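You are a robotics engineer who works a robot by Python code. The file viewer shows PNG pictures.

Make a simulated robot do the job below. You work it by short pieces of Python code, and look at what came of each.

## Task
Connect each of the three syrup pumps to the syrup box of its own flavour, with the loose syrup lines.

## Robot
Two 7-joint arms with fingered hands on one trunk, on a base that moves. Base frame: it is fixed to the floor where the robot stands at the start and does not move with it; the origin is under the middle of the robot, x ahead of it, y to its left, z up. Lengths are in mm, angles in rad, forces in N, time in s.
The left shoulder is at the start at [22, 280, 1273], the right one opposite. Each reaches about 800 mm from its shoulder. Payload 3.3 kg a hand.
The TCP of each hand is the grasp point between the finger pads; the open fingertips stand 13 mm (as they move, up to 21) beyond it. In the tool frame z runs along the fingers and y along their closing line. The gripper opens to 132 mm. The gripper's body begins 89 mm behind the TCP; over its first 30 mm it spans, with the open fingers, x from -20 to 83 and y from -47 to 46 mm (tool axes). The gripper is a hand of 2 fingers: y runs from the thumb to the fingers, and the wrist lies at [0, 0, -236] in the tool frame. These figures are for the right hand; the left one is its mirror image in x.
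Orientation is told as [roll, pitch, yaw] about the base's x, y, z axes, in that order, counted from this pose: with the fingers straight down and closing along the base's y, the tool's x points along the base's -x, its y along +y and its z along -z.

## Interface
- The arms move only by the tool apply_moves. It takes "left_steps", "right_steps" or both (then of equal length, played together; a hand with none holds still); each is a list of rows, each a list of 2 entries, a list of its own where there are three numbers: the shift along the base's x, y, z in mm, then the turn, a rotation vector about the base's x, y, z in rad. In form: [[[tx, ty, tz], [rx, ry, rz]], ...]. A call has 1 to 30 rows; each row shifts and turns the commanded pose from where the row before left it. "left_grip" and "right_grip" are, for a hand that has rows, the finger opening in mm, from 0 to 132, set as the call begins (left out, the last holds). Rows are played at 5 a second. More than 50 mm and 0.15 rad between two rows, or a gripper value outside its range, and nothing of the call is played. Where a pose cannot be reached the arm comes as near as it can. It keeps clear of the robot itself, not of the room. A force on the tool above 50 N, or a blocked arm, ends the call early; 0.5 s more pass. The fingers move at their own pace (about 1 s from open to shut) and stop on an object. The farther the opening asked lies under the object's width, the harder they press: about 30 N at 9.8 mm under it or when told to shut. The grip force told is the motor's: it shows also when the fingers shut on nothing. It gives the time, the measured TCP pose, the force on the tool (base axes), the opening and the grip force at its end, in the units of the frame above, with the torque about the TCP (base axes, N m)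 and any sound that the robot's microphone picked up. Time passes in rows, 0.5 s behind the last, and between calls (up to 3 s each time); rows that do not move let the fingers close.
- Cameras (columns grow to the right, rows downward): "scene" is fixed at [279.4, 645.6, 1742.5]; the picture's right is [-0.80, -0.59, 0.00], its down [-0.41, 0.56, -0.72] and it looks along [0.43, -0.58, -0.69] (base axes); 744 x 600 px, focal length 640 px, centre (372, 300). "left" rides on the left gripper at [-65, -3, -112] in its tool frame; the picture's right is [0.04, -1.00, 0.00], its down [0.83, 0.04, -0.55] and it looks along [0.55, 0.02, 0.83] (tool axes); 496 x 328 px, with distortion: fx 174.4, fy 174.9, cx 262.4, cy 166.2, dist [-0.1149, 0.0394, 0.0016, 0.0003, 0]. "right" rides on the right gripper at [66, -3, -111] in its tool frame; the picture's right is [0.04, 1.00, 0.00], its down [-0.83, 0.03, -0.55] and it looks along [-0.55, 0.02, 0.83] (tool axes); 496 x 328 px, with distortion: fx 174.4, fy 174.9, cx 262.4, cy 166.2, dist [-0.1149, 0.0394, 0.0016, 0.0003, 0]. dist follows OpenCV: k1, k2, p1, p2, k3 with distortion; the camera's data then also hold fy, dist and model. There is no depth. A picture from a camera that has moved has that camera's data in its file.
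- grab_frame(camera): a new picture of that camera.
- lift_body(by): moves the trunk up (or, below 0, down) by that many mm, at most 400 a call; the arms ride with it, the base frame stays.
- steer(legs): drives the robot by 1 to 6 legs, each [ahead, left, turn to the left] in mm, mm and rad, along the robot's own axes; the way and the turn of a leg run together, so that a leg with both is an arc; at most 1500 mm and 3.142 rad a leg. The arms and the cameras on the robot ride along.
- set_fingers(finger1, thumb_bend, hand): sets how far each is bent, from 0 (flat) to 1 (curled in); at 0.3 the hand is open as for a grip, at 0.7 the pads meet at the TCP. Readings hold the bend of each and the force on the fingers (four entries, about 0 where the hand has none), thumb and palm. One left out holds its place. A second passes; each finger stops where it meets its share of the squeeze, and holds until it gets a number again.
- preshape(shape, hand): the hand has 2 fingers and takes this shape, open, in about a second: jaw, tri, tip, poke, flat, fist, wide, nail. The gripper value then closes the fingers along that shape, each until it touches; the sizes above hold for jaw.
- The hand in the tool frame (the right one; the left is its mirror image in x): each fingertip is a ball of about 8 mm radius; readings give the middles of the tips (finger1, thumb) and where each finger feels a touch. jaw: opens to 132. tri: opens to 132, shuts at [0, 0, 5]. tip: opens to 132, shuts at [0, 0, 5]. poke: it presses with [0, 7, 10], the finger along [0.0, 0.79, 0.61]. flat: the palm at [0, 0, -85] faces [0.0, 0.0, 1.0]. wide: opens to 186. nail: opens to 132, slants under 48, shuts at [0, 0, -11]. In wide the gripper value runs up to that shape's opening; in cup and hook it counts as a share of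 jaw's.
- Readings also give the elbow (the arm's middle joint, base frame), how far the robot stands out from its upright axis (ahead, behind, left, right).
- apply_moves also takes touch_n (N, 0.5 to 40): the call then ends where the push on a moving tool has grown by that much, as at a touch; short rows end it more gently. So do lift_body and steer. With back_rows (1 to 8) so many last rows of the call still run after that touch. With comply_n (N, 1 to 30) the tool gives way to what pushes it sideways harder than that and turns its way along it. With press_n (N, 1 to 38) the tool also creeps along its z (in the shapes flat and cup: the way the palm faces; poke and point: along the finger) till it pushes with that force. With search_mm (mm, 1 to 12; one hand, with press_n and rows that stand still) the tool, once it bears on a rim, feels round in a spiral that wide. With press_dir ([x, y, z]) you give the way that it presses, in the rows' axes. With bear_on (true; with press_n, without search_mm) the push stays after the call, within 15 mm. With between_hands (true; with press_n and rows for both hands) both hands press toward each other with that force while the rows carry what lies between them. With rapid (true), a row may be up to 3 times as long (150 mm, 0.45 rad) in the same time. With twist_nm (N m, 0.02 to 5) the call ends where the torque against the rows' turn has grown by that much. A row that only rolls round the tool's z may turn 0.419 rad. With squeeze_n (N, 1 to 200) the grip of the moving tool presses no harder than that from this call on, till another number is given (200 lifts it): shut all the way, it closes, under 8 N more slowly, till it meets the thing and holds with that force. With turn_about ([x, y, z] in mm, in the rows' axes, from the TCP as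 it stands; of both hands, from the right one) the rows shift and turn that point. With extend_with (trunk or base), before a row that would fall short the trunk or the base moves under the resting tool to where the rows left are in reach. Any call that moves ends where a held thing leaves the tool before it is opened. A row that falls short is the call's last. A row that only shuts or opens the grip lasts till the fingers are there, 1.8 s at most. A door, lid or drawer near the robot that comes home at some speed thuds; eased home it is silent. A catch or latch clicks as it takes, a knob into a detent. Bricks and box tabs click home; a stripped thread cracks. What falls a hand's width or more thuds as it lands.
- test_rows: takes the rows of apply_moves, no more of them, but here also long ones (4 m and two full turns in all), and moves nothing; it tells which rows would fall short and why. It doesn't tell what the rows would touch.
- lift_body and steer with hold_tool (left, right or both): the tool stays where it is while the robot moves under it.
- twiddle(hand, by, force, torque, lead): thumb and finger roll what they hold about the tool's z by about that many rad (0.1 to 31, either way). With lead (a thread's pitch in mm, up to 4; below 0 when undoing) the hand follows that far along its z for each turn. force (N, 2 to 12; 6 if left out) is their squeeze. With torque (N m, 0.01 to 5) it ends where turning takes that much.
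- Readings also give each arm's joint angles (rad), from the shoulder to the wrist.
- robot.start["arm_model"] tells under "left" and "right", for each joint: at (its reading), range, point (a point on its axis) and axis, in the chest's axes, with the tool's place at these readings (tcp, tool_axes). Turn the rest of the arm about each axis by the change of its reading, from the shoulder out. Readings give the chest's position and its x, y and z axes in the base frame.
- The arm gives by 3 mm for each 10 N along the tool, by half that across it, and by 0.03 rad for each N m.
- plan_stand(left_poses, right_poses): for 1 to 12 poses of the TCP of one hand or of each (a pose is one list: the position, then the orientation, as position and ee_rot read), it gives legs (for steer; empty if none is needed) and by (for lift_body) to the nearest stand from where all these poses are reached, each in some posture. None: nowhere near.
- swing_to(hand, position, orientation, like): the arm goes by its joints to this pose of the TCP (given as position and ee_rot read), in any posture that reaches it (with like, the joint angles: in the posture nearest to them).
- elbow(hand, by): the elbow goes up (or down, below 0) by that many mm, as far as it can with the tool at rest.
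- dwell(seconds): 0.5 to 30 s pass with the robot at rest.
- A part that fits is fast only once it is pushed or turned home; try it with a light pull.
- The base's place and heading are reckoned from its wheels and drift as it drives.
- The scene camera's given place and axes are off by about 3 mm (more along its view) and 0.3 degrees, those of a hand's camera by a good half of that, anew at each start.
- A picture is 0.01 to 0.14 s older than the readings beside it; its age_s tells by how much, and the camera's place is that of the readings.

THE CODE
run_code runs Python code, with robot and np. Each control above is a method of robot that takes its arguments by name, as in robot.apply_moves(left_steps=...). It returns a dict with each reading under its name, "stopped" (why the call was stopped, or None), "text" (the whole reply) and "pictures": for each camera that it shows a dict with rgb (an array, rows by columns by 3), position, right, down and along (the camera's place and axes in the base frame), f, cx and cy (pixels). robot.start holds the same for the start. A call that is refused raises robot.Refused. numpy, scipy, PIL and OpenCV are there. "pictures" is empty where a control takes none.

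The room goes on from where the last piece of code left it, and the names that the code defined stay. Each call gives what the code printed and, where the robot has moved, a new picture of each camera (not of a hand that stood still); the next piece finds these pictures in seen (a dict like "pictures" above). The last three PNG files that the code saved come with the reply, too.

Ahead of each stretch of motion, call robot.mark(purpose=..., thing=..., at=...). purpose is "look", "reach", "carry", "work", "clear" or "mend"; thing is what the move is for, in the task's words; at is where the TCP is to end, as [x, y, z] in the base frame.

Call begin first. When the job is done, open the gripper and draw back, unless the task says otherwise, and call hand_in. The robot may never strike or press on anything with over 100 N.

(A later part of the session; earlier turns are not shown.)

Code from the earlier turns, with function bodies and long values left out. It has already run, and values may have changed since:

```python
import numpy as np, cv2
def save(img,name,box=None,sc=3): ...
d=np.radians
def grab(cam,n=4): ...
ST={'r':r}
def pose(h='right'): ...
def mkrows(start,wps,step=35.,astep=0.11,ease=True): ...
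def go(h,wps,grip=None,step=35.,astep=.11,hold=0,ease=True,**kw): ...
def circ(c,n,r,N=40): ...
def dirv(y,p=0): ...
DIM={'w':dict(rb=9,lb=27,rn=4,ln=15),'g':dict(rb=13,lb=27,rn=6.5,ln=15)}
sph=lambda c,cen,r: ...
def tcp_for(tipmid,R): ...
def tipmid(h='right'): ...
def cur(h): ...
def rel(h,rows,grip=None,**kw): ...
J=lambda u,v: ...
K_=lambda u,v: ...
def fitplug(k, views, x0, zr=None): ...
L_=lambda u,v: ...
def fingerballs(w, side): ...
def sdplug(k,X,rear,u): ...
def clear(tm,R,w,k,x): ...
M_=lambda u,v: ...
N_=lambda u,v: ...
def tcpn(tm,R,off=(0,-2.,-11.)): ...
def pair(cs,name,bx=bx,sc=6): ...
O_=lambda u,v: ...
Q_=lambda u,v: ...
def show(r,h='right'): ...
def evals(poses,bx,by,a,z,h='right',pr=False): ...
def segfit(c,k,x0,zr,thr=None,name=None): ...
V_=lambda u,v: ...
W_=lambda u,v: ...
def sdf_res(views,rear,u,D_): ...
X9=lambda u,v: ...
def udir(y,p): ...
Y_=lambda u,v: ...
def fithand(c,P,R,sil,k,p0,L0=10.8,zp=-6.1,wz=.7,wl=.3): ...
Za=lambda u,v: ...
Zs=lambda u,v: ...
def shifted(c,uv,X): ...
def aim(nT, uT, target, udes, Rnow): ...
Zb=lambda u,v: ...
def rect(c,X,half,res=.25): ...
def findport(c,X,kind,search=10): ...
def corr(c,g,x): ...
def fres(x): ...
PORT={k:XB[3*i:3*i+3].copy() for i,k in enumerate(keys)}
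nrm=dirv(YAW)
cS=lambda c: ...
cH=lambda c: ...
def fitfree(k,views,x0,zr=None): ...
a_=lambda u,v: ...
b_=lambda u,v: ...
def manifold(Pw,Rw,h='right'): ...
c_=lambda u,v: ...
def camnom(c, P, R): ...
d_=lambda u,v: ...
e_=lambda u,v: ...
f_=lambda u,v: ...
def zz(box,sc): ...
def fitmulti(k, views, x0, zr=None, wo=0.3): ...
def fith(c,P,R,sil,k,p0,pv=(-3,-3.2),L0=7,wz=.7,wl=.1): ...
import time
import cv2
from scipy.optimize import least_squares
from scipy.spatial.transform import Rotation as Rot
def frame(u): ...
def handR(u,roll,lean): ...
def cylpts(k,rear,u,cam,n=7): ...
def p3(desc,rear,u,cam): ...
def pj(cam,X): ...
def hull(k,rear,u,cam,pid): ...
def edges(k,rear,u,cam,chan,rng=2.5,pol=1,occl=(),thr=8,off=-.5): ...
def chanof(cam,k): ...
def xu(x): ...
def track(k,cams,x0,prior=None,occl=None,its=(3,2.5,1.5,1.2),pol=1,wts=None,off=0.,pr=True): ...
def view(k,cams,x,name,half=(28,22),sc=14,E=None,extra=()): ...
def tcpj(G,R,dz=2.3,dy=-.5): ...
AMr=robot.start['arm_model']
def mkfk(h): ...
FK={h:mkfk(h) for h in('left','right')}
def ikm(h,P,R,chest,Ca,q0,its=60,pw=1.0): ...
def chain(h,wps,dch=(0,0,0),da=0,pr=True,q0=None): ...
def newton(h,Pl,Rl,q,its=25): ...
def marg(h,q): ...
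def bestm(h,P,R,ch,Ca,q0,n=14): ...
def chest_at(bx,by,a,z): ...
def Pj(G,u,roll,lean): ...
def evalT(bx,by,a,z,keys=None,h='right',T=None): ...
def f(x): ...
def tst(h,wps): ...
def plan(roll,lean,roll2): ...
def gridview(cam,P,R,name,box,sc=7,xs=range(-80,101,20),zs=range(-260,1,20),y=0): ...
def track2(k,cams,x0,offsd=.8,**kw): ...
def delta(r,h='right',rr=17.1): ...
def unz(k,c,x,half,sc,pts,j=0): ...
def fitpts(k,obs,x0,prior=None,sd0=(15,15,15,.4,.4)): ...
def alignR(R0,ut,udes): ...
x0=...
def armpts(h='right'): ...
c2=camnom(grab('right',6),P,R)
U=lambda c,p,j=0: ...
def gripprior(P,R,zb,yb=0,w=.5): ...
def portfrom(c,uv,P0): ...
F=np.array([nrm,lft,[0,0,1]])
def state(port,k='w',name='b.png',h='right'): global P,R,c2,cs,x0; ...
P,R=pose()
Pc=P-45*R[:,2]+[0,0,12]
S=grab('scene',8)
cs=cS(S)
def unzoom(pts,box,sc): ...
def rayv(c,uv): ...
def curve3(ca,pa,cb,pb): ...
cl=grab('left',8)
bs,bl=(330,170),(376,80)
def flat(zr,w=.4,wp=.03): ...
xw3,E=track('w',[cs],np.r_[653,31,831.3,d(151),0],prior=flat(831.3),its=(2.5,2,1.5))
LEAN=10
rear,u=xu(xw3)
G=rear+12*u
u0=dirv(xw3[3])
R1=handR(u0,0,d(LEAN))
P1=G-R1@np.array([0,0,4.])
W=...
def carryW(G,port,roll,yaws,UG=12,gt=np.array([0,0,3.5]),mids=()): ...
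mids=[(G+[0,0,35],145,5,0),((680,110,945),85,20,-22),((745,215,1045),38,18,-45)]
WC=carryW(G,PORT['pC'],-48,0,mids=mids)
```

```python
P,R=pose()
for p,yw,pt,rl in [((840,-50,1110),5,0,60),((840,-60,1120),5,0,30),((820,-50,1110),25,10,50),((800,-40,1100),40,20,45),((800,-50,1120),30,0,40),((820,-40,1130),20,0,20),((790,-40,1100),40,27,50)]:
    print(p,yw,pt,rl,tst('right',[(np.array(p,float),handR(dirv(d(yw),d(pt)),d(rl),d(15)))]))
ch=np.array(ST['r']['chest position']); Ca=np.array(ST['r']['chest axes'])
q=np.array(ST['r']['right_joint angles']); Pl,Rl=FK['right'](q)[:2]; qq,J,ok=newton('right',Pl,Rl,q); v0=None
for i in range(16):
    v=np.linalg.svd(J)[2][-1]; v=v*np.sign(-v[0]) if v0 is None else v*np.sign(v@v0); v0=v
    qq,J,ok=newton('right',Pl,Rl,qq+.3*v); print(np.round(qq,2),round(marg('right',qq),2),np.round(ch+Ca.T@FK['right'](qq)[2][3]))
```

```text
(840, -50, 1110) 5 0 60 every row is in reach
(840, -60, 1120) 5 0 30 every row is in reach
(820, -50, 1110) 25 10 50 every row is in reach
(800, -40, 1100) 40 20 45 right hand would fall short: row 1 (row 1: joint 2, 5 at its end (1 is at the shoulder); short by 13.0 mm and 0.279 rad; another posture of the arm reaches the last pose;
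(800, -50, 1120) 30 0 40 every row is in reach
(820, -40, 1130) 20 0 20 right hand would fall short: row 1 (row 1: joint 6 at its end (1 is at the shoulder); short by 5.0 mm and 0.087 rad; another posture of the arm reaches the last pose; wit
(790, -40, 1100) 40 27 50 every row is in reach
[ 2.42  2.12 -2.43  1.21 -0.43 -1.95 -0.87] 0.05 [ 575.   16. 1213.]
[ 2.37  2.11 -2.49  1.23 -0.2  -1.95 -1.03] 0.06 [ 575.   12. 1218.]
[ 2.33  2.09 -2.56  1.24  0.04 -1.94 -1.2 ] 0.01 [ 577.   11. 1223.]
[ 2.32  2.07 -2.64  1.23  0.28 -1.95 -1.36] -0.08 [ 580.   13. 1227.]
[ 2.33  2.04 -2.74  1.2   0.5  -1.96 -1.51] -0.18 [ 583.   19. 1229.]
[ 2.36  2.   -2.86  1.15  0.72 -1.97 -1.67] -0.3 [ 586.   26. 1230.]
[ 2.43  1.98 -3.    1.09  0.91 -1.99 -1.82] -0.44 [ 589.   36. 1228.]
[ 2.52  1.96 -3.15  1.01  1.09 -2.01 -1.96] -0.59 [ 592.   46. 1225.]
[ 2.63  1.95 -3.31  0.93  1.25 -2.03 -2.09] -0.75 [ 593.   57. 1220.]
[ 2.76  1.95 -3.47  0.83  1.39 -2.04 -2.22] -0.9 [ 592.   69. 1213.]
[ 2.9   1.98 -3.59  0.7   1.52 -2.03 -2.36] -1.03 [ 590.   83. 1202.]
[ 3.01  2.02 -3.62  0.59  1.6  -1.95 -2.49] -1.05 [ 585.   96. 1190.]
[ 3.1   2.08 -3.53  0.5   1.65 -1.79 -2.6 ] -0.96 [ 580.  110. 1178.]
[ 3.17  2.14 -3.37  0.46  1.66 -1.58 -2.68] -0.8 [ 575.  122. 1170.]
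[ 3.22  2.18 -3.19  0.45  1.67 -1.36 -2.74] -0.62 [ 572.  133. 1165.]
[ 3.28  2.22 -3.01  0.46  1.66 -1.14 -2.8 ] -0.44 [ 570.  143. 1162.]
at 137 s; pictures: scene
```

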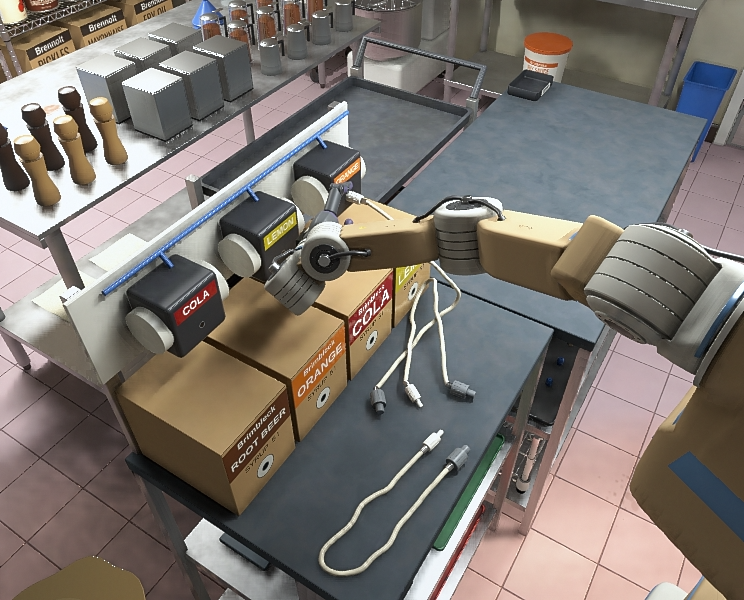

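```python
def HP(p,yw,pt,rl,ln=12): return (np.array(p,float),handR(dirv(d(yw),d(pt)),d(rl),d(ln)))
tail=W[2:]+[(P1,R1)]+WC+[(WC[-1][0]+30*nrm,WC[-1][1])]
cands=[[HP((820,-50,1110),25,10,50),HP((760,-30,1090),40,5,10),HP((690,10,1050),80,0,0)],
[HP((800,-50,1120),30,0,40),HP((740,-20,1090),50,0,0),HP((680,15,1040),90,0,0)],
[HP((840,-60,1120),5,0,30),HP((780,-40,1110),25,0,0),HP((690,10,1050),80,0,0)],
[HP((790,-40,1100),40,27,50),HP((760,-30,1080),40,10,10),HP((690,10,1050),80,0,0)],
[HP((825,-50,1110),20,5,55),HP((790,-45,1100),30,5,20),HP((730,-15,1070),55,0,0),HP((680,15,1030),95,0,0)]]
for c in cands: print(tst('right',c+tail))
```

```text
right hand would fall short: row 2, 3, 4, 5, 6, 7, 8, 9, 10, 11 (row 2: joint 2, 6 at its end (1 is at the shoulder); short by 34.0 mm and 0.384 rad; another posture of t
right hand would fall short: row 2, 3, 4, 5, 6, 7, 8, 9, 10, 11 (row 2: joint 2, 6 at its end (1 is at the shoulder); short by 55.0 mm and 0.593 rad; another posture of t
right hand would fall short: row 2, 3, 4, 5, 6, 7, 8, 9, 10, 11 (row 2: joint 6 at its end (1 is at the shoulder); short by 51.0 mm and 0.506 rad; another posture of the 
right hand would fall short: row 1, 2, 3, 4, 5, 6, 7, 8, 9, 10, 11 (row 1: joint 2, 5 at its end (1 is at the shoulder); short by 14.0 mm and 0.227 rad; another posture o
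right hand would fall short: row 3, 4, 5, 6, 7, 8, 9, 10, 11, 12 (row 3: joint 1, 6 at its end (1 is at the shoulder); short by 74.0 mm and 0.593 rad; another posture of
at 137 s; pictures: scene
```

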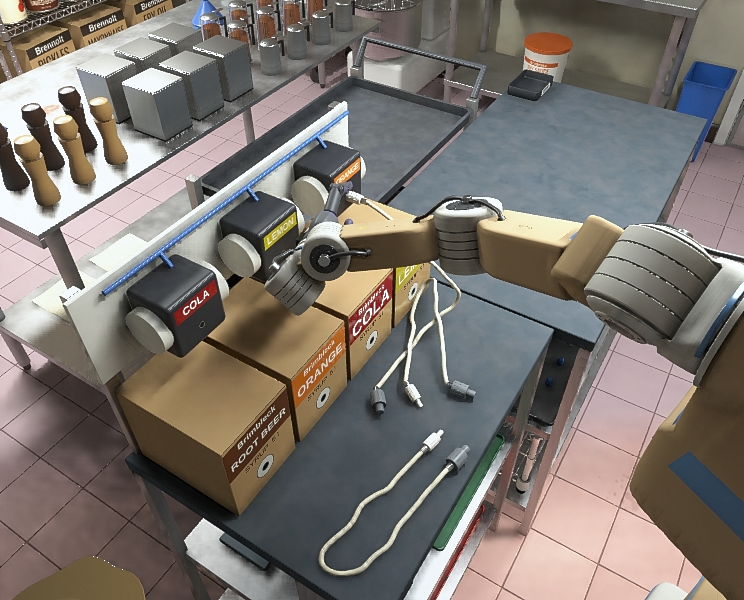

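```python
def wfk(q,h='right'):
    r=ST['r']; Ca=np.array(r['chest axes']); ch=np.array(r['chest position']); p,R_,Ps,As=FK[h](q); return ch+Ca.T@p,Ca.T@R_,ch+Ps@Ca
def topf(X): return (np.atleast_2d(X)-PORT['bC'])@F.T   # rack frame: origin cola box port
def dbox(p,lo,hi): return np.linalg.norm(np.maximum(0,np.maximum(lo-p,p-hi)),axis=-1)
OBS=[(np.array([0,-232,-44]),np.array([260,390,123]))]+[(np.array([120,y-68,184]),np.array([215,y+68,275])) for y in(-111,78,268)]+[(np.array([195,-230,120]),np.array([240,390,330])),(np.array([-280,-900,-100]),np.array([300,440,-44]))]
def bodypts(P,R,w=56):
    t=w/2+8; L=[((0,t,5),8),((0,-t,5),8),((0,t+26,-25),11),((0,-t-26,-25),11),((0,t+24,-50),13),((0,-t-24,-50),13),((0,25,-100),23),((0,-25,-100),23),((70,-3,-118),17),((-30,0,-105),11),((-30,0,-125),11),((0,0,-150),33),((0,0,-190),36),((0,0,-236),48)]
    return [(P+R@np.array(p,float),r) for p,r in L]
def clr(P,R,Ps=None,w=56):
    B=bodypts(P,R,w)
    if Ps is not None: B+=[(Ps[4],55),((Ps[3]+Ps[4])/2,50),(Ps[3],65)]
    v=[(min(dbox(topf(p)[0],lo,hi) for lo,hi in OBS)-r,i) for i,(p,r) in enumerate(B)]; m=min(v); return round(m[0]),m[1]
q0=np.array(ST['r']['right_joint angles'])
Pt,Rt=HP((690,20,1060),80,0,0)
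m,qt=bestm('right',Pt,Rt,ch,Ca,[.6,2,-1.9,1.6,0,.3,-.4]); print(m,np.round(qt,2))
for f in np.linspace(0,1,9):
    P_,R_,Ps=wfk(q0+(qt-q0)*f); print(np.round(P_),'z',np.round(R_[:,2],2),'x',np.round(R_[:,0],2),clr(P_,R_,Ps))
```

```text
0.41584573640596423 [-0.26  2.15 -2.13  1.76  1.02  0.41  0.13]
[ 851.  -51. 1095.] z [ 0.34 -0.93 -0.1 ] x [-0.94 -0.35  0.04] (17, 9)
[ 886.  -85. 1086.] z [ 0.52 -0.85 -0.11] x [-0.85 -0.5  -0.14] (-8, 0)
[ 922.  -97. 1092.] z [ 0.7  -0.7  -0.13] x [-0.7  -0.66 -0.26] (-8, 0)
[ 949.  -86. 1100.] z [ 0.86 -0.48 -0.18] x [-0.51 -0.8  -0.33] (-13, 4)
[ 955.  -55. 1100.] z [ 0.93 -0.22 -0.29] x [-0.32 -0.88 -0.36] (-11, 2)
[ 930.  -19. 1087.] z [ 0.88  0.02 -0.48] x [-0.18 -0.91 -0.36] (-8, 1)
[ 874.   10. 1068.] z [ 0.7   0.18 -0.69] x [-0.11 -0.93 -0.36] (-6, 5)
[ 790.   23. 1054.] z [ 0.4   0.24 -0.88] x [-0.12 -0.94 -0.31] (33, 3)
[ 690.   20. 1060.] z [ 0.04  0.2  -0.98] x [-0.17 -0.96 -0.21] (64, 1)
at 137 s; pictures: none, as the robot has not moved
```

```python
rg=np.array(AMr['right']['range'])
HOSE=[np.array(p,float) for p in[(870,-95,1078),(845,-97,1078),(810,-103,1060),(770,-115,1025),(735,-140,965),(690,-160,900)]]
def clrs(q,w=56):
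    P_,R_,Ps=wfk(q); B=bodypts(P_,R_,w)+[(Ps[4],55),((Ps[3]+Ps[4])/2,50),(Ps[3],65)]
    X=np.array([b[0] for b in B]); rr=np.array([b[1] for b in B]); T=topf(X)
    dd=np.min([dbox(T,lo,hi) for lo,hi in OBS]+[np.linalg.norm(X-hh,axis=1)-10 for hh in HOSE],axis=0)-rr
    return dd,P_,R_
def optpath(q0,Pt,Rt,qt,N=8,want=35):
    Q0=np.array([q0+(qt-q0)*f for f in np.linspace(0,1,N+1)[1:]])
    def res(x):
        Q=np.vstack([q0,x.reshape(-1,7)]); r=[np.diff(Q,axis=0).ravel()*2]; Pp=[]
        for i,q in enumerate(Q):
            dd,P_,R_=clrs(q); Pp.append(P_)
            if i: r+=[np.maximum(0,want*min(1,.6+.2*i)-dd)/8,np.maximum(0,.25-np.minimum(q-rg[:,0],rg[:,1]-q))*8]
        r+=[np.diff(Pp,axis=0).ravel()/60,(P_-Pt)/2,Rot.from_matrix(R_@Rt.T).as_rotvec()*60]
        return np.concatenate(r)
    Qi=Q0.copy(); P0,R0,_=wfk(q0)
    for i in range(N-1):
        f=(i+1)/N; Pw,Rw,_=wfk(Qi[i]); Qi[i]=newton('right',Ca@(P0+(Pt-P0)*f-ch),Ca@Rw,Qi[i])[0]
    s=least_squares(res,Qi.ravel(),max_nfev=25); return s.x.reshape(-1,7)
t0=time.time(); Q=optpath(q0,Pt,Rt,qt); print(time.time()-t0)
off=pose()[0]-wfk(q0)[0]; WQ=[]
for q in Q:
    dd,P_,R_=clrs(q); WQ.append((P_+off,R_)); print(np.round(q,2),np.round(P_),'z',np.round(R_[:,2],2),round(dd.min()),round(marg('right',q),2))
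print(tst('right',WQ+tail))
```

```text
9.127921104431152
[ 2.01  2.27 -2.28  1.63 -0.48 -1.79 -0.61] [ 842.  -57. 1085.] z [ 0.63 -0.77 -0.14] 28 0.22
[ 1.63  2.32 -2.24  1.89 -0.26 -1.59 -0.49] [ 833.  -50. 1089.] z [ 0.78 -0.59 -0.2 ] 35 0.25
[ 1.25  2.32 -2.2   2.02 -0.07 -1.32 -0.39] [ 827.  -40. 1084.] z [ 0.86 -0.4  -0.32] 35 0.24
[ 0.89  2.33 -2.16  2.08  0.12 -1.   -0.31] [ 815.  -29. 1075.] z [ 0.85 -0.23 -0.48] 35 0.24
[ 0.6   2.33 -2.14  2.07  0.27 -0.64 -0.25] [ 794.  -18. 1061.] z [ 0.74 -0.07 -0.66] 35 0.23
[ 0.38  2.33 -2.13  2.01  0.39 -0.23 -0.19] [ 765.   -6. 1051.] z [ 0.56  0.06 -0.83] 35 0.23
[ 0.24  2.33 -2.1   1.92  0.45  0.16 -0.14] [ 730.    7. 1050.] z [ 0.31  0.15 -0.94] 58 0.24
[ 0.16  2.33 -2.06  1.82  0.47  0.53 -0.08] [ 690.   20. 1060.] z [ 0.04  0.2  -0.98] 64 0.24
every row is in reach
at 137 s; pictures: scene
```

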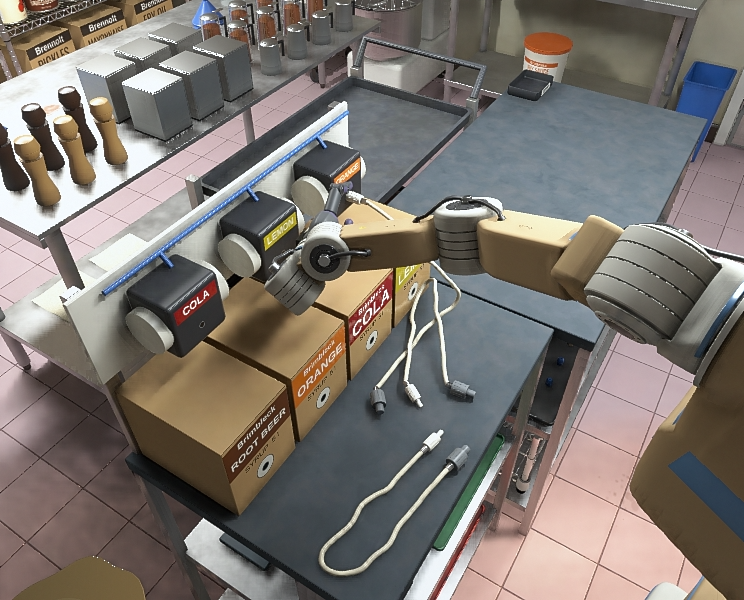

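```python
def trows(h,wps,step=35.,astep=.11,ease=True):
    rows=mkrows(cur(h),wps,step,astep,ease)
    if len(rows)>30: return 'too many rows %d'%len(rows)
    return robot.test_rows(**{h+'_steps':rows})['text'].split('\n')[0][:170]
t=trows('right',WQ,35,.13); print(t)
if 'every row' in t:
    robot.mark(purpose='reach',thing='white plug of the cola line',at=P1.tolist())
    r=go('right',WQ,grip=34,astep=.13)
    t=trows('right',W[2:],35,.12); print(t)
    if not r['stopped'] and 'every row' in t:
        r=go('right',W[2:],astep=.12,hold=1)
        P,R=pose(); c1=camnom(grab('right',6),P,R)
        xw,E=track2('w',[c1,cs],xw3,its=(5,4,3,2,1.5),wts=[1,.6]); view('w',[c1,cs],xw,'b.png',E=E,half=(30,30),sc=12)
```

```text
every row is in reach
t 141.7 stopped: None
  position [690.3, 24.8, 1059.6];  ee_rot [-0.003, -0.201, 1.39];  contact_force [-0.1, -0.5, 0.4];  wrist_torque [-0.02, -0.01, 0.02];  width 34.7;  gripper_force 0.0;  fingertips [[0.2, 25.8, 4.9], [0.4, -26.0, 4.7]];  finger forces [0.1, 0.1, 0.0, 0.0, 0.0, 0.1];  bend [0.6, 0.6];  joint angles [0.356, 2.407, -1.976, 1.845, 0.15, 0.541, -0.187];
every row is in reach
t 144.6 stopped: None
  position [636.3, 39.1, 867.0];  ee_rot [-0.004, -0.183, 2.692];  contact_force [0.5, 0.5, -0.2];  wrist_torque [-0.01, 0.02, -0.02];  width 34.7;  gripper_force 0.0;  fingertips [[0.2, 25.8, 4.9], [0.4, -26.0, 4.7]];  finger forces [0.1, 0.1, 0.0, 0.0, 0.1, 0.0];  bend [0.6, 0.6];  joint angles [0.194, 1.765, -1.979, 1.606, 0.267, 0.328, -1.302];
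rear [650.2  37.9 838.3] yaw,pitch [159.1 -20.6] offs [ 0.2 -1.4  0.4] n [29, 40]
at 145 s; pictures: scene, right, b.png
```

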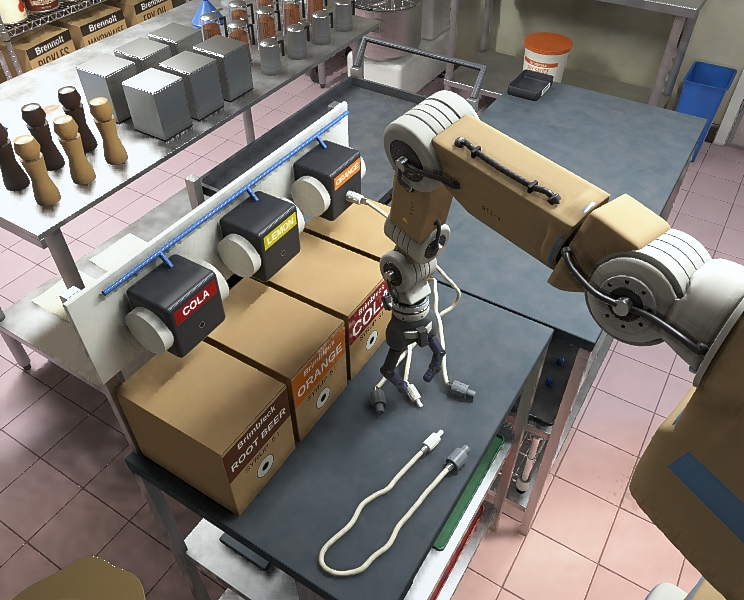

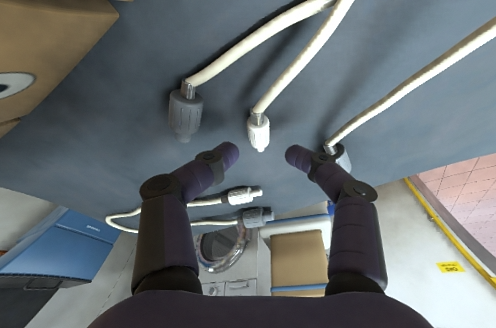

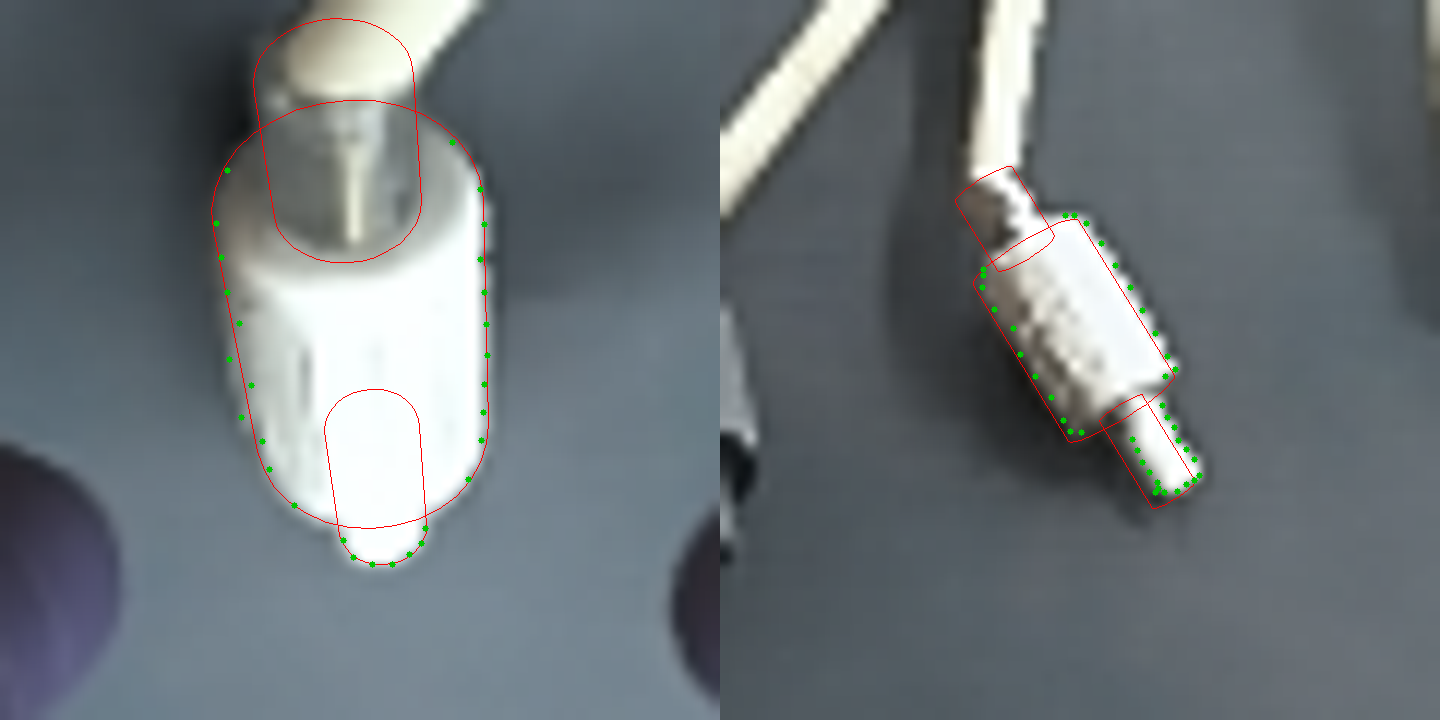

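```python
def resting(k,w=.7):
    rb=DIM[k]['rb']
    return lambda x:[(x[2]+27*np.sin(x[4])-rb*np.cos(x[4])-822.1)/w]
xw,E=track2('w',[c1,cs],xw,its=(2,1.5,1.2),wts=[1,.6],prior=lambda x:resting('w')(x)+[(x[4]+d(19.8))/.02])
rear,u=xu(xw); G=rear+12*u; LEAN=23
R1=handR(u,0,d(LEAN)); P1=G-R1@np.array([0,-.2,4.3]); print(P1,clr(P1,R1,None,34))
mids=[(G+[0,0,35],150,-5,0),((680,110,945),85,20,-22),((745,215,1045),38,18,-45)]
WC=carryW(G,PORT['pC'],-48,0,mids=mids); t=tst('right',[(P1,R1)]+WC+[(WC[-1][0]+30*nrm,WC[-1][1])]); print(t)
if 'every row' in t:
    go('right',[(P1,R1)],step=14,hold=1)
    P,R=pose(); c3=camnom(grab('right',6),P,R); cs3=cS(grab('scene',6))
    view('w',[c3,cs3],xw,'b.png',half=(32,32),sc=12,extra=[P+np.array(ST['r']['right_fingertips'])@R.T]); print(R.T@(G-P),R.T@u)
```

```text
rear [650.5  37.8 838.6] yaw,pitch [159.1 -20.5] offs [ 0.  -1.2  0.3] n [29, 39]
[640.07  41.56 838.66] (4, 0)
right hand would fall short: row 4, 5, 6 (row 4: joint 1, 5 at its end (1 is at the shoulder); short by 88.0 mm and 0.436 rad; another posture of the arm reaches the last
at 145 s; pictures: scene
```

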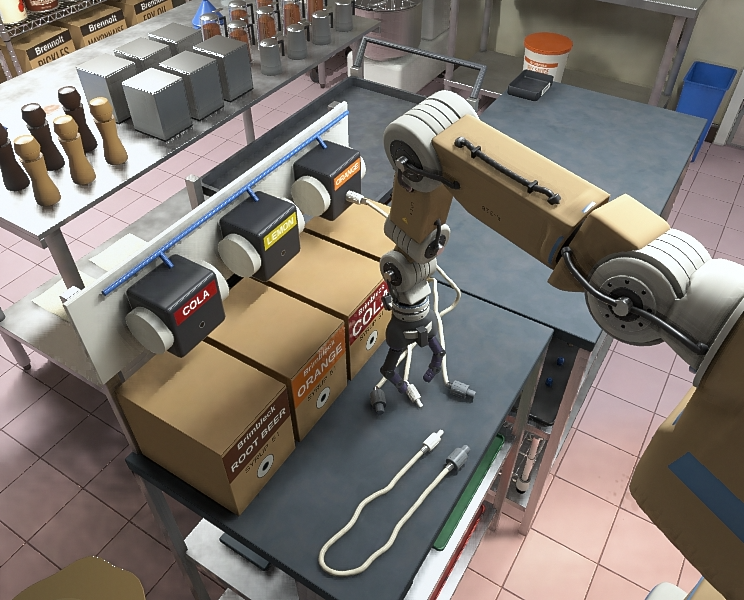

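```python
for LEAN in(23,18,13):
  R1=handR(u,0,d(LEAN)); P1=G-R1@np.array([0,-.2,4.3])
  for mids,rl in [([(G+[0,0,35],150,-5,0),((690,110,945),75,10,-15),((765,220,1045),25,8,-38)],-45),
               ([(G+[0,0,35],150,-5,0),((690,110,945),75,15,-22),((765,220,1045),30,12,-42)],-48),
               ([(G+[0,0,35],150,-5,0),((690,110,945),70,10,-10),((765,220,1045),20,5,-30)],-40)]:
    WC=carryW(G,PORT['pC'],rl,0,mids=mids); print(LEAN,rl,tst('right',[(P1,R1)]+WC+[(WC[-1][0]+30*nrm,WC[-1][1])]))
    q=np.array(ST['r']['right_joint angles']); ms=[]
    for P_,R_ in WC: m,q=bestm('right',P_,R_,ch,Ca,q); ms.append(round(m,2))
    print('     ',ms,np.round(q,2))
```

```text
23 -45 every row is in reach
      [np.float64(0.81), np.float64(-0.04), np.float64(0.53), np.float64(0.49)] [-0.06  2.07 -1.56  1.63  0.86  0.05  1.75]
23 -48 every row is in reach
      [np.float64(0.81), np.float64(-0.06), np.float64(0.3), np.float64(0.53)] [ 0.05  2.04 -1.64  1.61  0.88  0.07  1.72]
23 -40 every row is in reach
      [np.float64(0.81), np.float64(0.24), np.float64(0.47), np.float64(0.44)] [ 0.42  2.12 -1.57  1.71  0.33  0.15  1.53]
18 -45 every row is in reach
      [np.float64(0.83), np.float64(0.34), np.float64(0.56), np.float64(0.52)] [-0.03  2.04 -1.58  1.52  0.88  0.2   1.8 ]
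18 -48 every row is in reach
      [np.float64(0.83), np.float64(-0.04), np.float64(0.39), np.float64(0.56)] [ 0.07  2.01 -1.65  1.49  0.9   0.21  1.79]
18 -40 every row is in reach
      [np.float64(0.83), np.float64(0.4), np.float64(0.47), np.float64(0.46)] [ 0.19  2.1  -1.53  1.59  0.53  0.27  1.66]
13 -45 every row is in reach
      [np.float64(0.79), np.float64(0.48), np.float64(0.55), np.float64(0.56)] [ 0.1   2.01 -1.61  1.4   0.83  0.38  1.83]
13 -48 every row is in reach
      [np.float64(0.79), np.float64(0.37), np.float64(0.47), np.float64(0.59)] [ 0.24  1.98 -1.7   1.38  0.83  0.4   1.8 ]
13 -40 every row is in reach
      [np.float64(0.79), np.float64(0.55), np.float64(0.49), np.float64(0.5)] [ 1.64  2.06 -1.66  1.41 -0.89  0.32  0.87]
at 145 s; pictures: scene
```

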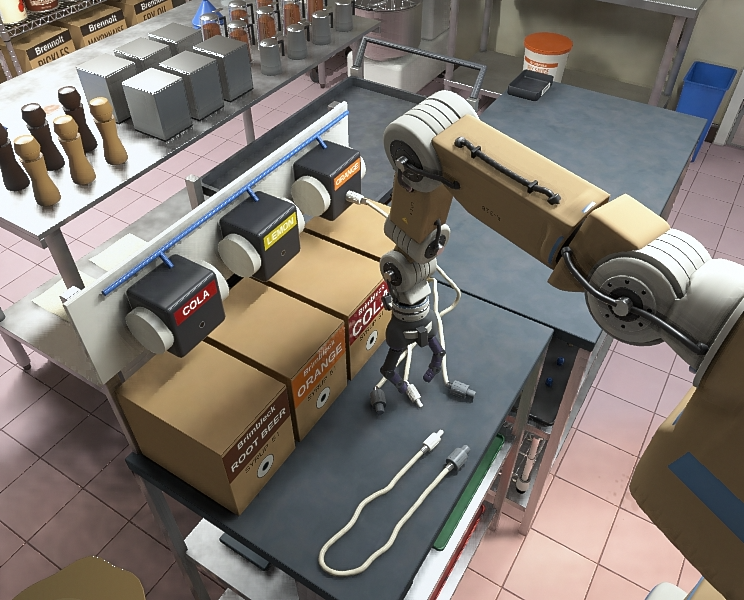

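```python
LEAN=17; R1=handR(u,0,d(LEAN)); P1=G-R1@np.array([0,-.2,4.3])
go('right',[(P1,R1)],step=14,hold=1)
P,R=pose(); c3=camnom(grab('right',6),P,R); cs3=cS(grab('scene',6))
view('w',[c3,cs3],xw,'b.png',half=(32,32),sc=12,extra=[P+np.array(ST['r']['right_fingertips'])@R.T]); print(R.T@(G-P),R.T@u)
```

```text
t 145.8 stopped: None
  position [640.1, 41.4, 839.1];  ee_rot [0.002, 0.066, 2.775];  contact_force [0.1, 0.4, 0.3];  wrist_torque [-0.01, -0.01, 0.01];  width 34.7;  gripper_force 0.0;  fingertips [[0.2, 25.8, 4.9], [0.4, -26.0, 4.7]];  finger forces [0.0, 0.0, 0.1, 0.0, 0.0, 0.1];  bend [0.6, 0.6];  joint angles [0.19, 1.719, -1.887, 1.77, 0.115, -0.117, -1.405];
[-0.59 -0.34  4.71] [-0.96  0.    0.29]
at 146 s; pictures: scene, right, b.png
```

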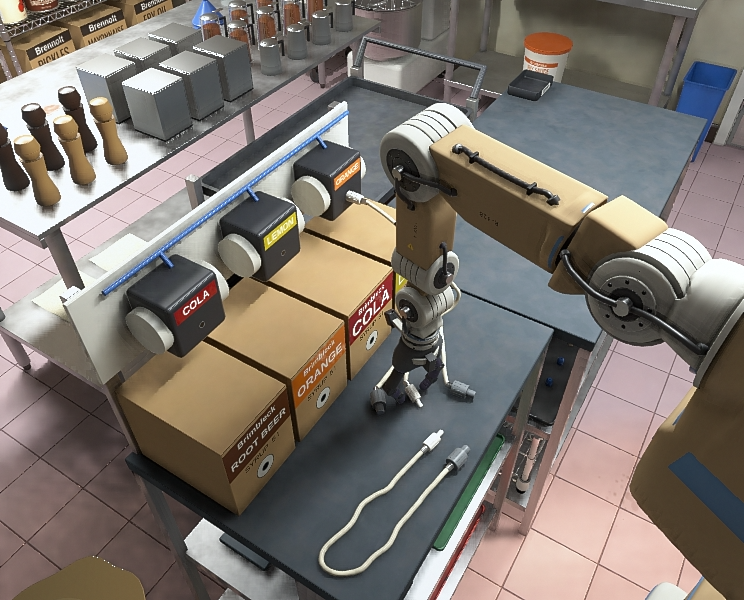

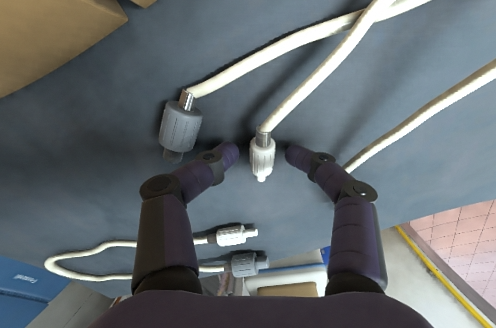

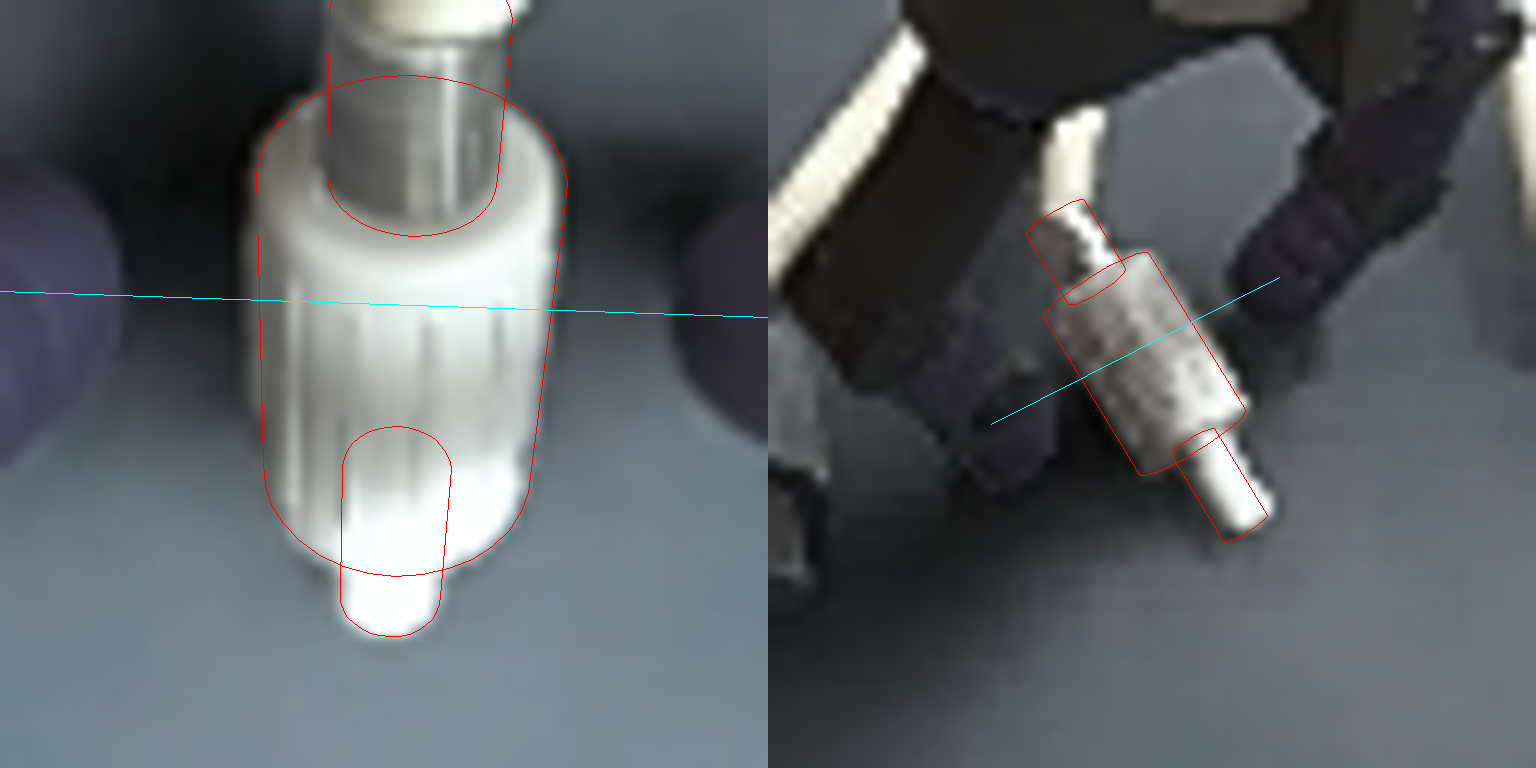

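```python
ut=R.T@u; rt=R.T@(rear-P); gt=np.array([0,-.2,4.2])
r=rel('right',[([0,0,0],[0,0,0])],grip=0,squeeze_n=26); d1=delta(r,rr=13.8)
r=robot.dwell(seconds=.5); ST['r']=r; d2=delta(r,rr=13.8); print(d1,d2,r['right_finger forces'])
dm=(np.mean(d1[0])+np.mean(d2[0]))/2
cg=camnom(grab('right',2),P,R); xg=xw.copy()
if -2.6<dm<1.6:
    mids=[(G+[0,0,35],150,-5,0),((690,110,945),75,10,-15),((765,220,1045),25,8,-38)]
    WC=carryW(G,PORT['pC'],-45,0,mids=mids,gt=gt)
    robot.mark(purpose='carry',thing='white plug of the cola line',at=WC[-1][0].tolist())
    r=go('right',WC[:2],step=25,astep=.12); d3=delta(r,rr=13.8); print(d3)
    if not r['stopped'] and d3[0] is not None and abs(np.mean(d3[0]))<3.5:
        r=go('right',WC[2:],step=25,astep=.12)
    state(PORT['pC'])
else: view('w',[cg],xg,'b.png',half=(32,32),sc=12)
```

```text
t 147.5 stopped: None
  position [640.1, 41.4, 839.1];  ee_rot [0.003, 0.066, 2.775];  contact_force [0.0, 1.4, 0.2];  wrist_torque [-0.01, 0.01, 0.01];  width 14.9;  gripper_force 26.0;  fingertips [[0.1, 14.9, 4.1], [0.5, -12.2, 4.9]];  touch [[0.3, 10.8, 3.9], [-0.1, -6.9, 3.6]];  finger forces [23.1, 0.1, 0.0, 0.1, 23.2, 0.0];  bend [0.66, 0.67];  joint angles [0.19, 1.719, -1.887, 1.77, 0.115, -0.115, -1.403];
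(array([-0.7, -3.3]), array([ 0.7, -1.5])) (array([ 0.7, -2.1]), array([ 0.7, -1.8])) [23.0, 0.0, 0.0, 0.0, 23.2, 0.1]
t 151.6 stopped: None
  position [692.3, 108.6, 948.5];  ee_rot [0.286, -0.464, 1.224];  contact_force [-0.5, 0.2, -0.7];  wrist_torque [0.04, 0.03, -0.03];  width 14.9;  gripper_force 25.9;  fingertips [[0.1, 14.9, 4.1], [0.5, -12.2, 4.9]];  touch [[-0.4, 10.6, 4.3], [0.1, -7.4, 4.2]];  finger forces [23.0, 0.1, 0.0, 0.0, 23.1, 0.0];  bend [0.66, 0.67];  joint angles [0.754, 1.946, -2.407, 1.45, 0.604, 0.656, 0.159];
(array([ 0.6, -2. ]), array([-1.6, -1.1]))
t 154.5 stopped: None
  position [811.8, 278.1, 1080.0];  ee_rot [0.809, -0.206, -0.129];  contact_force [-0.2, -0.5, -0.2];  wrist_torque [0.01, -0.01, 0.03];  width 14.6;  gripper_force 26.2;  fingertips [[0.1, 14.9, 4.1], [0.5, -12.2, 4.9]];  touch [[0.1, 11.4, 3.9], [0.3, -6.0, 3.5]];  finger forces [24.2, 0.0, 0.1, 0.0, 24.5, 0.1];  bend [0.66, 0.67];  joint angles [0.871, 2.107, -1.723, 1.574, 0.105, 0.405, 1.379];
nose rel [-9.2  0.3 -1.4] force [-0.2 -0.5 -0.2] delta (array([-0.8, -3. ]), array([ 0. , -0.4]))
at 155 s; pictures: scene, right, b.png
```

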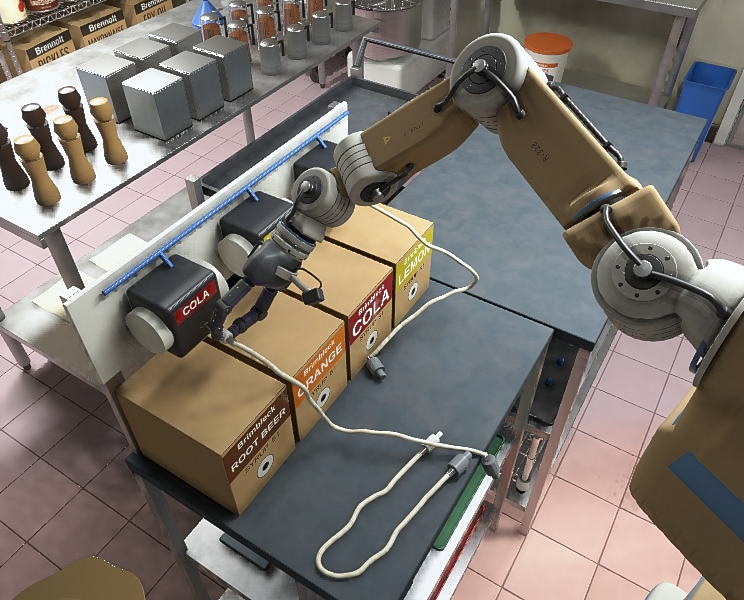

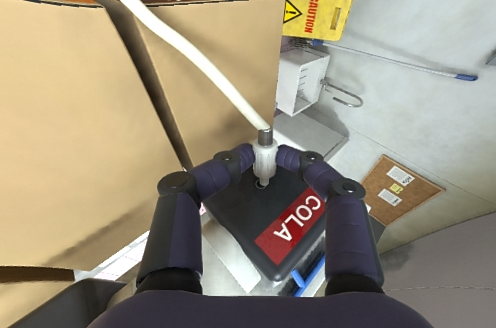

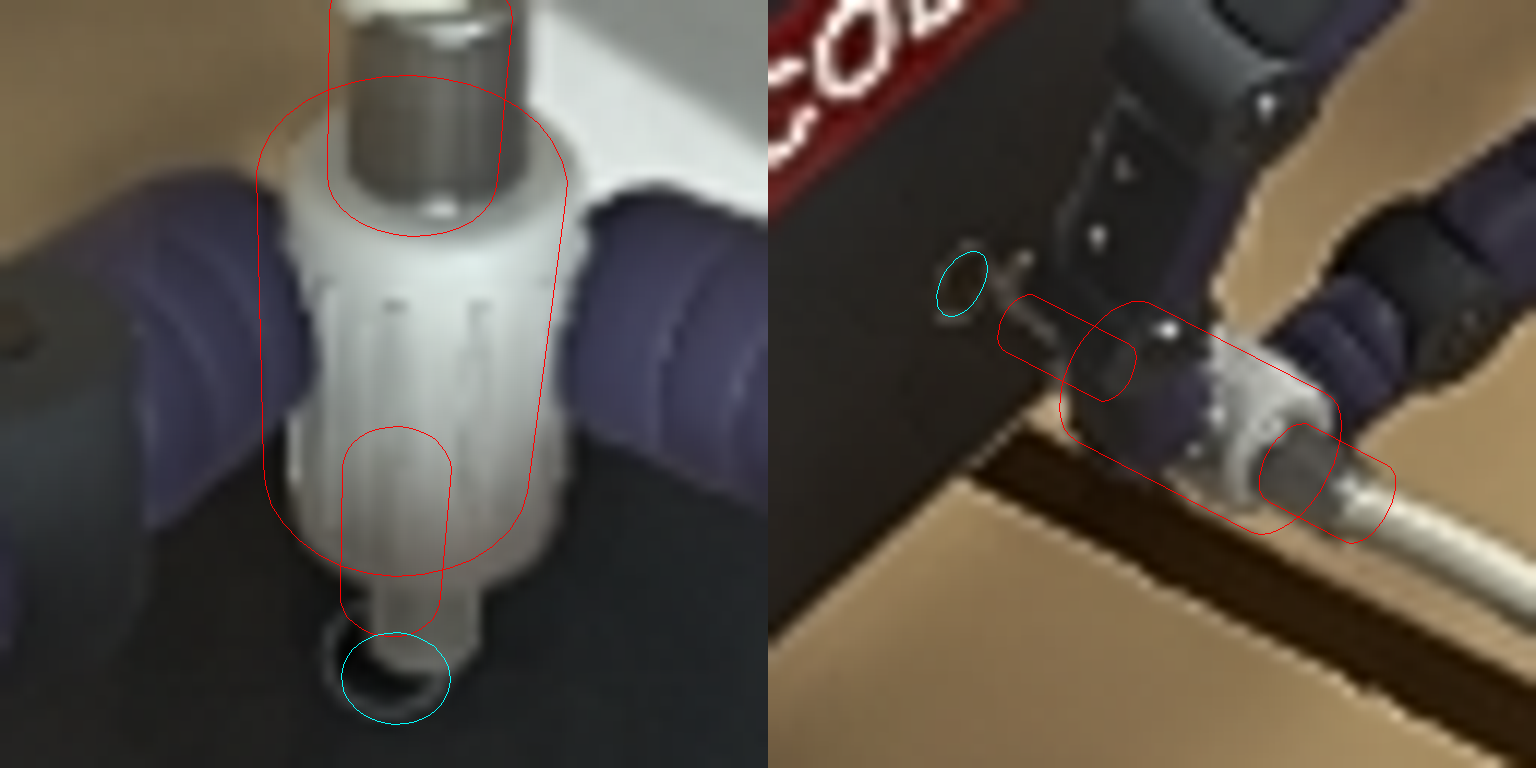

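```python
U=lambda c,p,j=0:unz('w',c,x0,(32,32),12,p,j)
obs=[(c2,0,U(c2,[(283,190),(287,470),(580,175),(567,470),(320,555),(540,555)]),1),(c2,1,U(c2,[(372,620),(480,620),(427,675)]),1),(c2,2,U(c2,[(438,218),(348,130),(525,130)]),1),
 (cs,1,U(cs,[(1003,262),(1000,298),(1045,337)],1),.4),(cs,0,U(cs,[(1280,355),(1330,410),(1235,505)],1),.3)]
xe=fitpts('w',obs,x0,prior=gripprior(P,R,3.0,1.8,.8),sd0=(4,4,4,.15,.15))
def portfrom(c,uv,P0):
    o=np.array(c['position']); dd=rayv(c,[uv])[0]; return o+dd*((P0-o)@nrm)/(dd@nrm)
pp=portfrom(c2,U(c2,[(390,665)])[0],PORT['pC'])
def report(xe,pp,P0):
    rear,u=xu(xe); print('port off',F@(pp-P0),'nose rel',F@(rear+42*u-pp),'dir',np.degrees(F@u)[1:],'u_tool',R.T@u,'rear tool',R.T@(rear-P))
report(xe,pp,PORT['pC'])
view('w',[c2,cs],xe,'b.png',half=(32,32),sc=12,extra=[circ(pp,nrm,4.2),circ(pp,nrm,5.2)])
```

```text
rear [ 800.5  280.9 1077.6] yaw,pitch [1.5 5.7] sd [0.6 0.5 0.4 0.6 0.6] res px [ 0.3 -0.4  0.9 -0.1 -0.1 -0.1 -0.1 -0.2  0.2  0.1 -0.1 -0.2 -0.7 -0.2  0.1 -0.2  0.2  0.4 -0.1  0.1]
port off [-0.    0.48 -1.16] nose rel [-10.36  -1.56   4.79] dir [-3.24  5.68] u_tool [-0.98  0.03  0.18] rear tool [11.77  0.93  0.95]
at 155 s; pictures: b.png
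```

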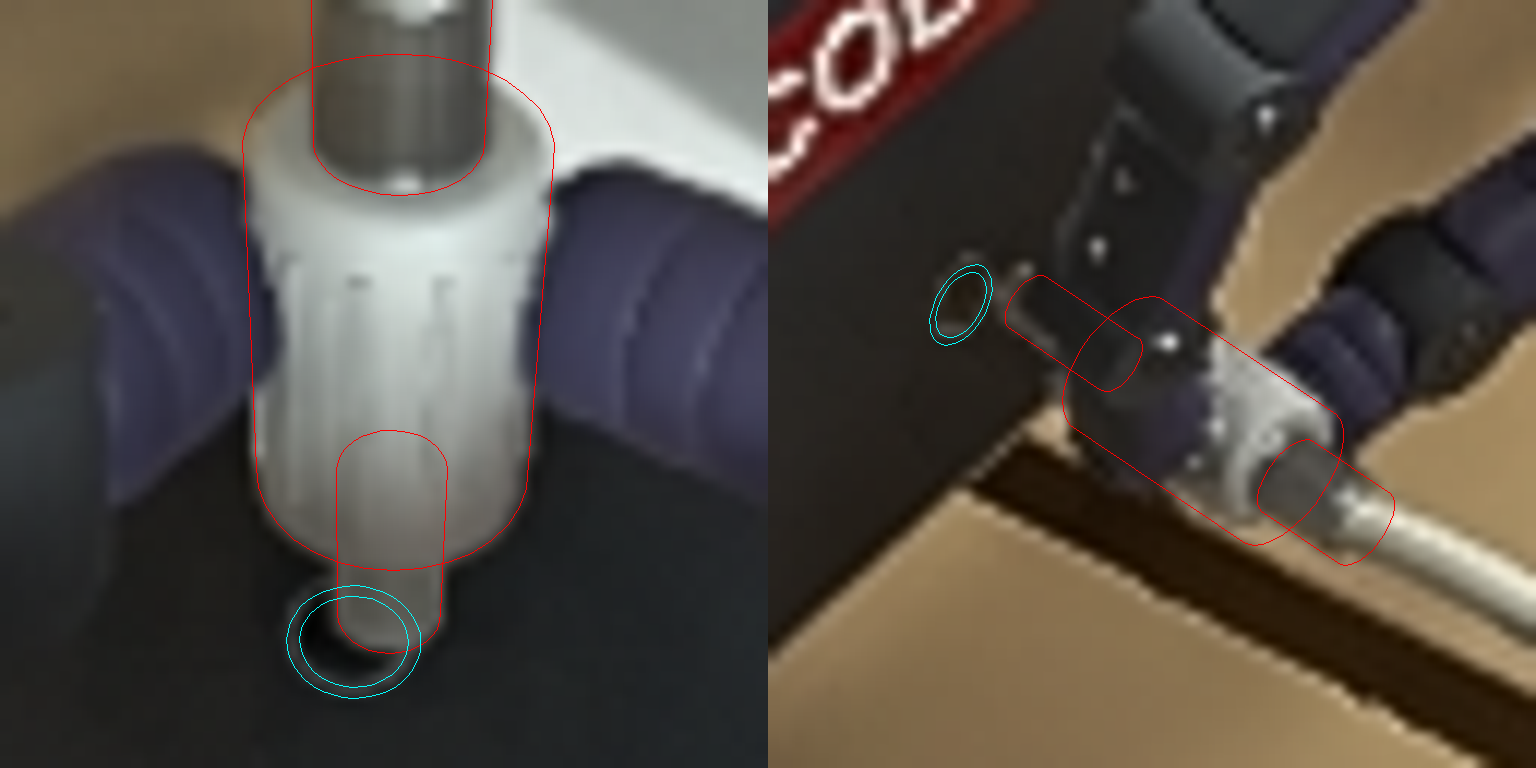

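```python
def inhand(xe):
    global ut,rt
    rear,u=xu(xe); ut=R.T@u; rt=R.T@(rear-P)
def target(pp,gap,droll=0,udes=None):
    udes=nrm if udes is None else udes
    Rn=alignR(R,ut,udes); Rn=Rot.from_rotvec(-udes*d(droll)).as_matrix()@Rn
    return pp-nrm*gap-Rn@(rt+42*ut),Rn
inhand(xe); Pn,Rn=target(pp+[0,0,.5],5,-12); print(clr(Pn+20*nrm,Rn,None,14)); t=tst('right',[(Pn,Rn),(Pn+28*nrm,Rn)]); print(t)
if 'every row' in t:
    go('right',[(Pn,Rn)],astep=.07); state(PORT['pC'])
```

```text
(5, 10)
every row is in reach
t 160.4 stopped: None
  position [816.5, 277.3, 1079.4];  ee_rot [1.0, -0.075, -0.085];  contact_force [-0.5, -0.4, 0.7];  wrist_torque [0.02, -0.02, 0.02];  width 14.6;  gripper_force 25.3;  fingertips [[0.1, 14.9, 4.1], [0.5, -12.2, 4.9]];  touch [[-0.1, 11.8, 3.8], [-0.4, -6.8, 3.9]];  finger forces [24.3, 0.0, 0.0, 0.1, 24.8, 0.1];  bend [0.66, 0.67];  joint angles [1.197, 2.021, -2.04, 1.3, 0.305, 0.714, 1.47];
nose rel [-5.9 -0.2  0.7] force [-0.5 -0.4  0.7] delta (array([-1.3, -2.5]), array([-0.9, -2.2]))
at 161 s; pictures: scene, right, b.png
```

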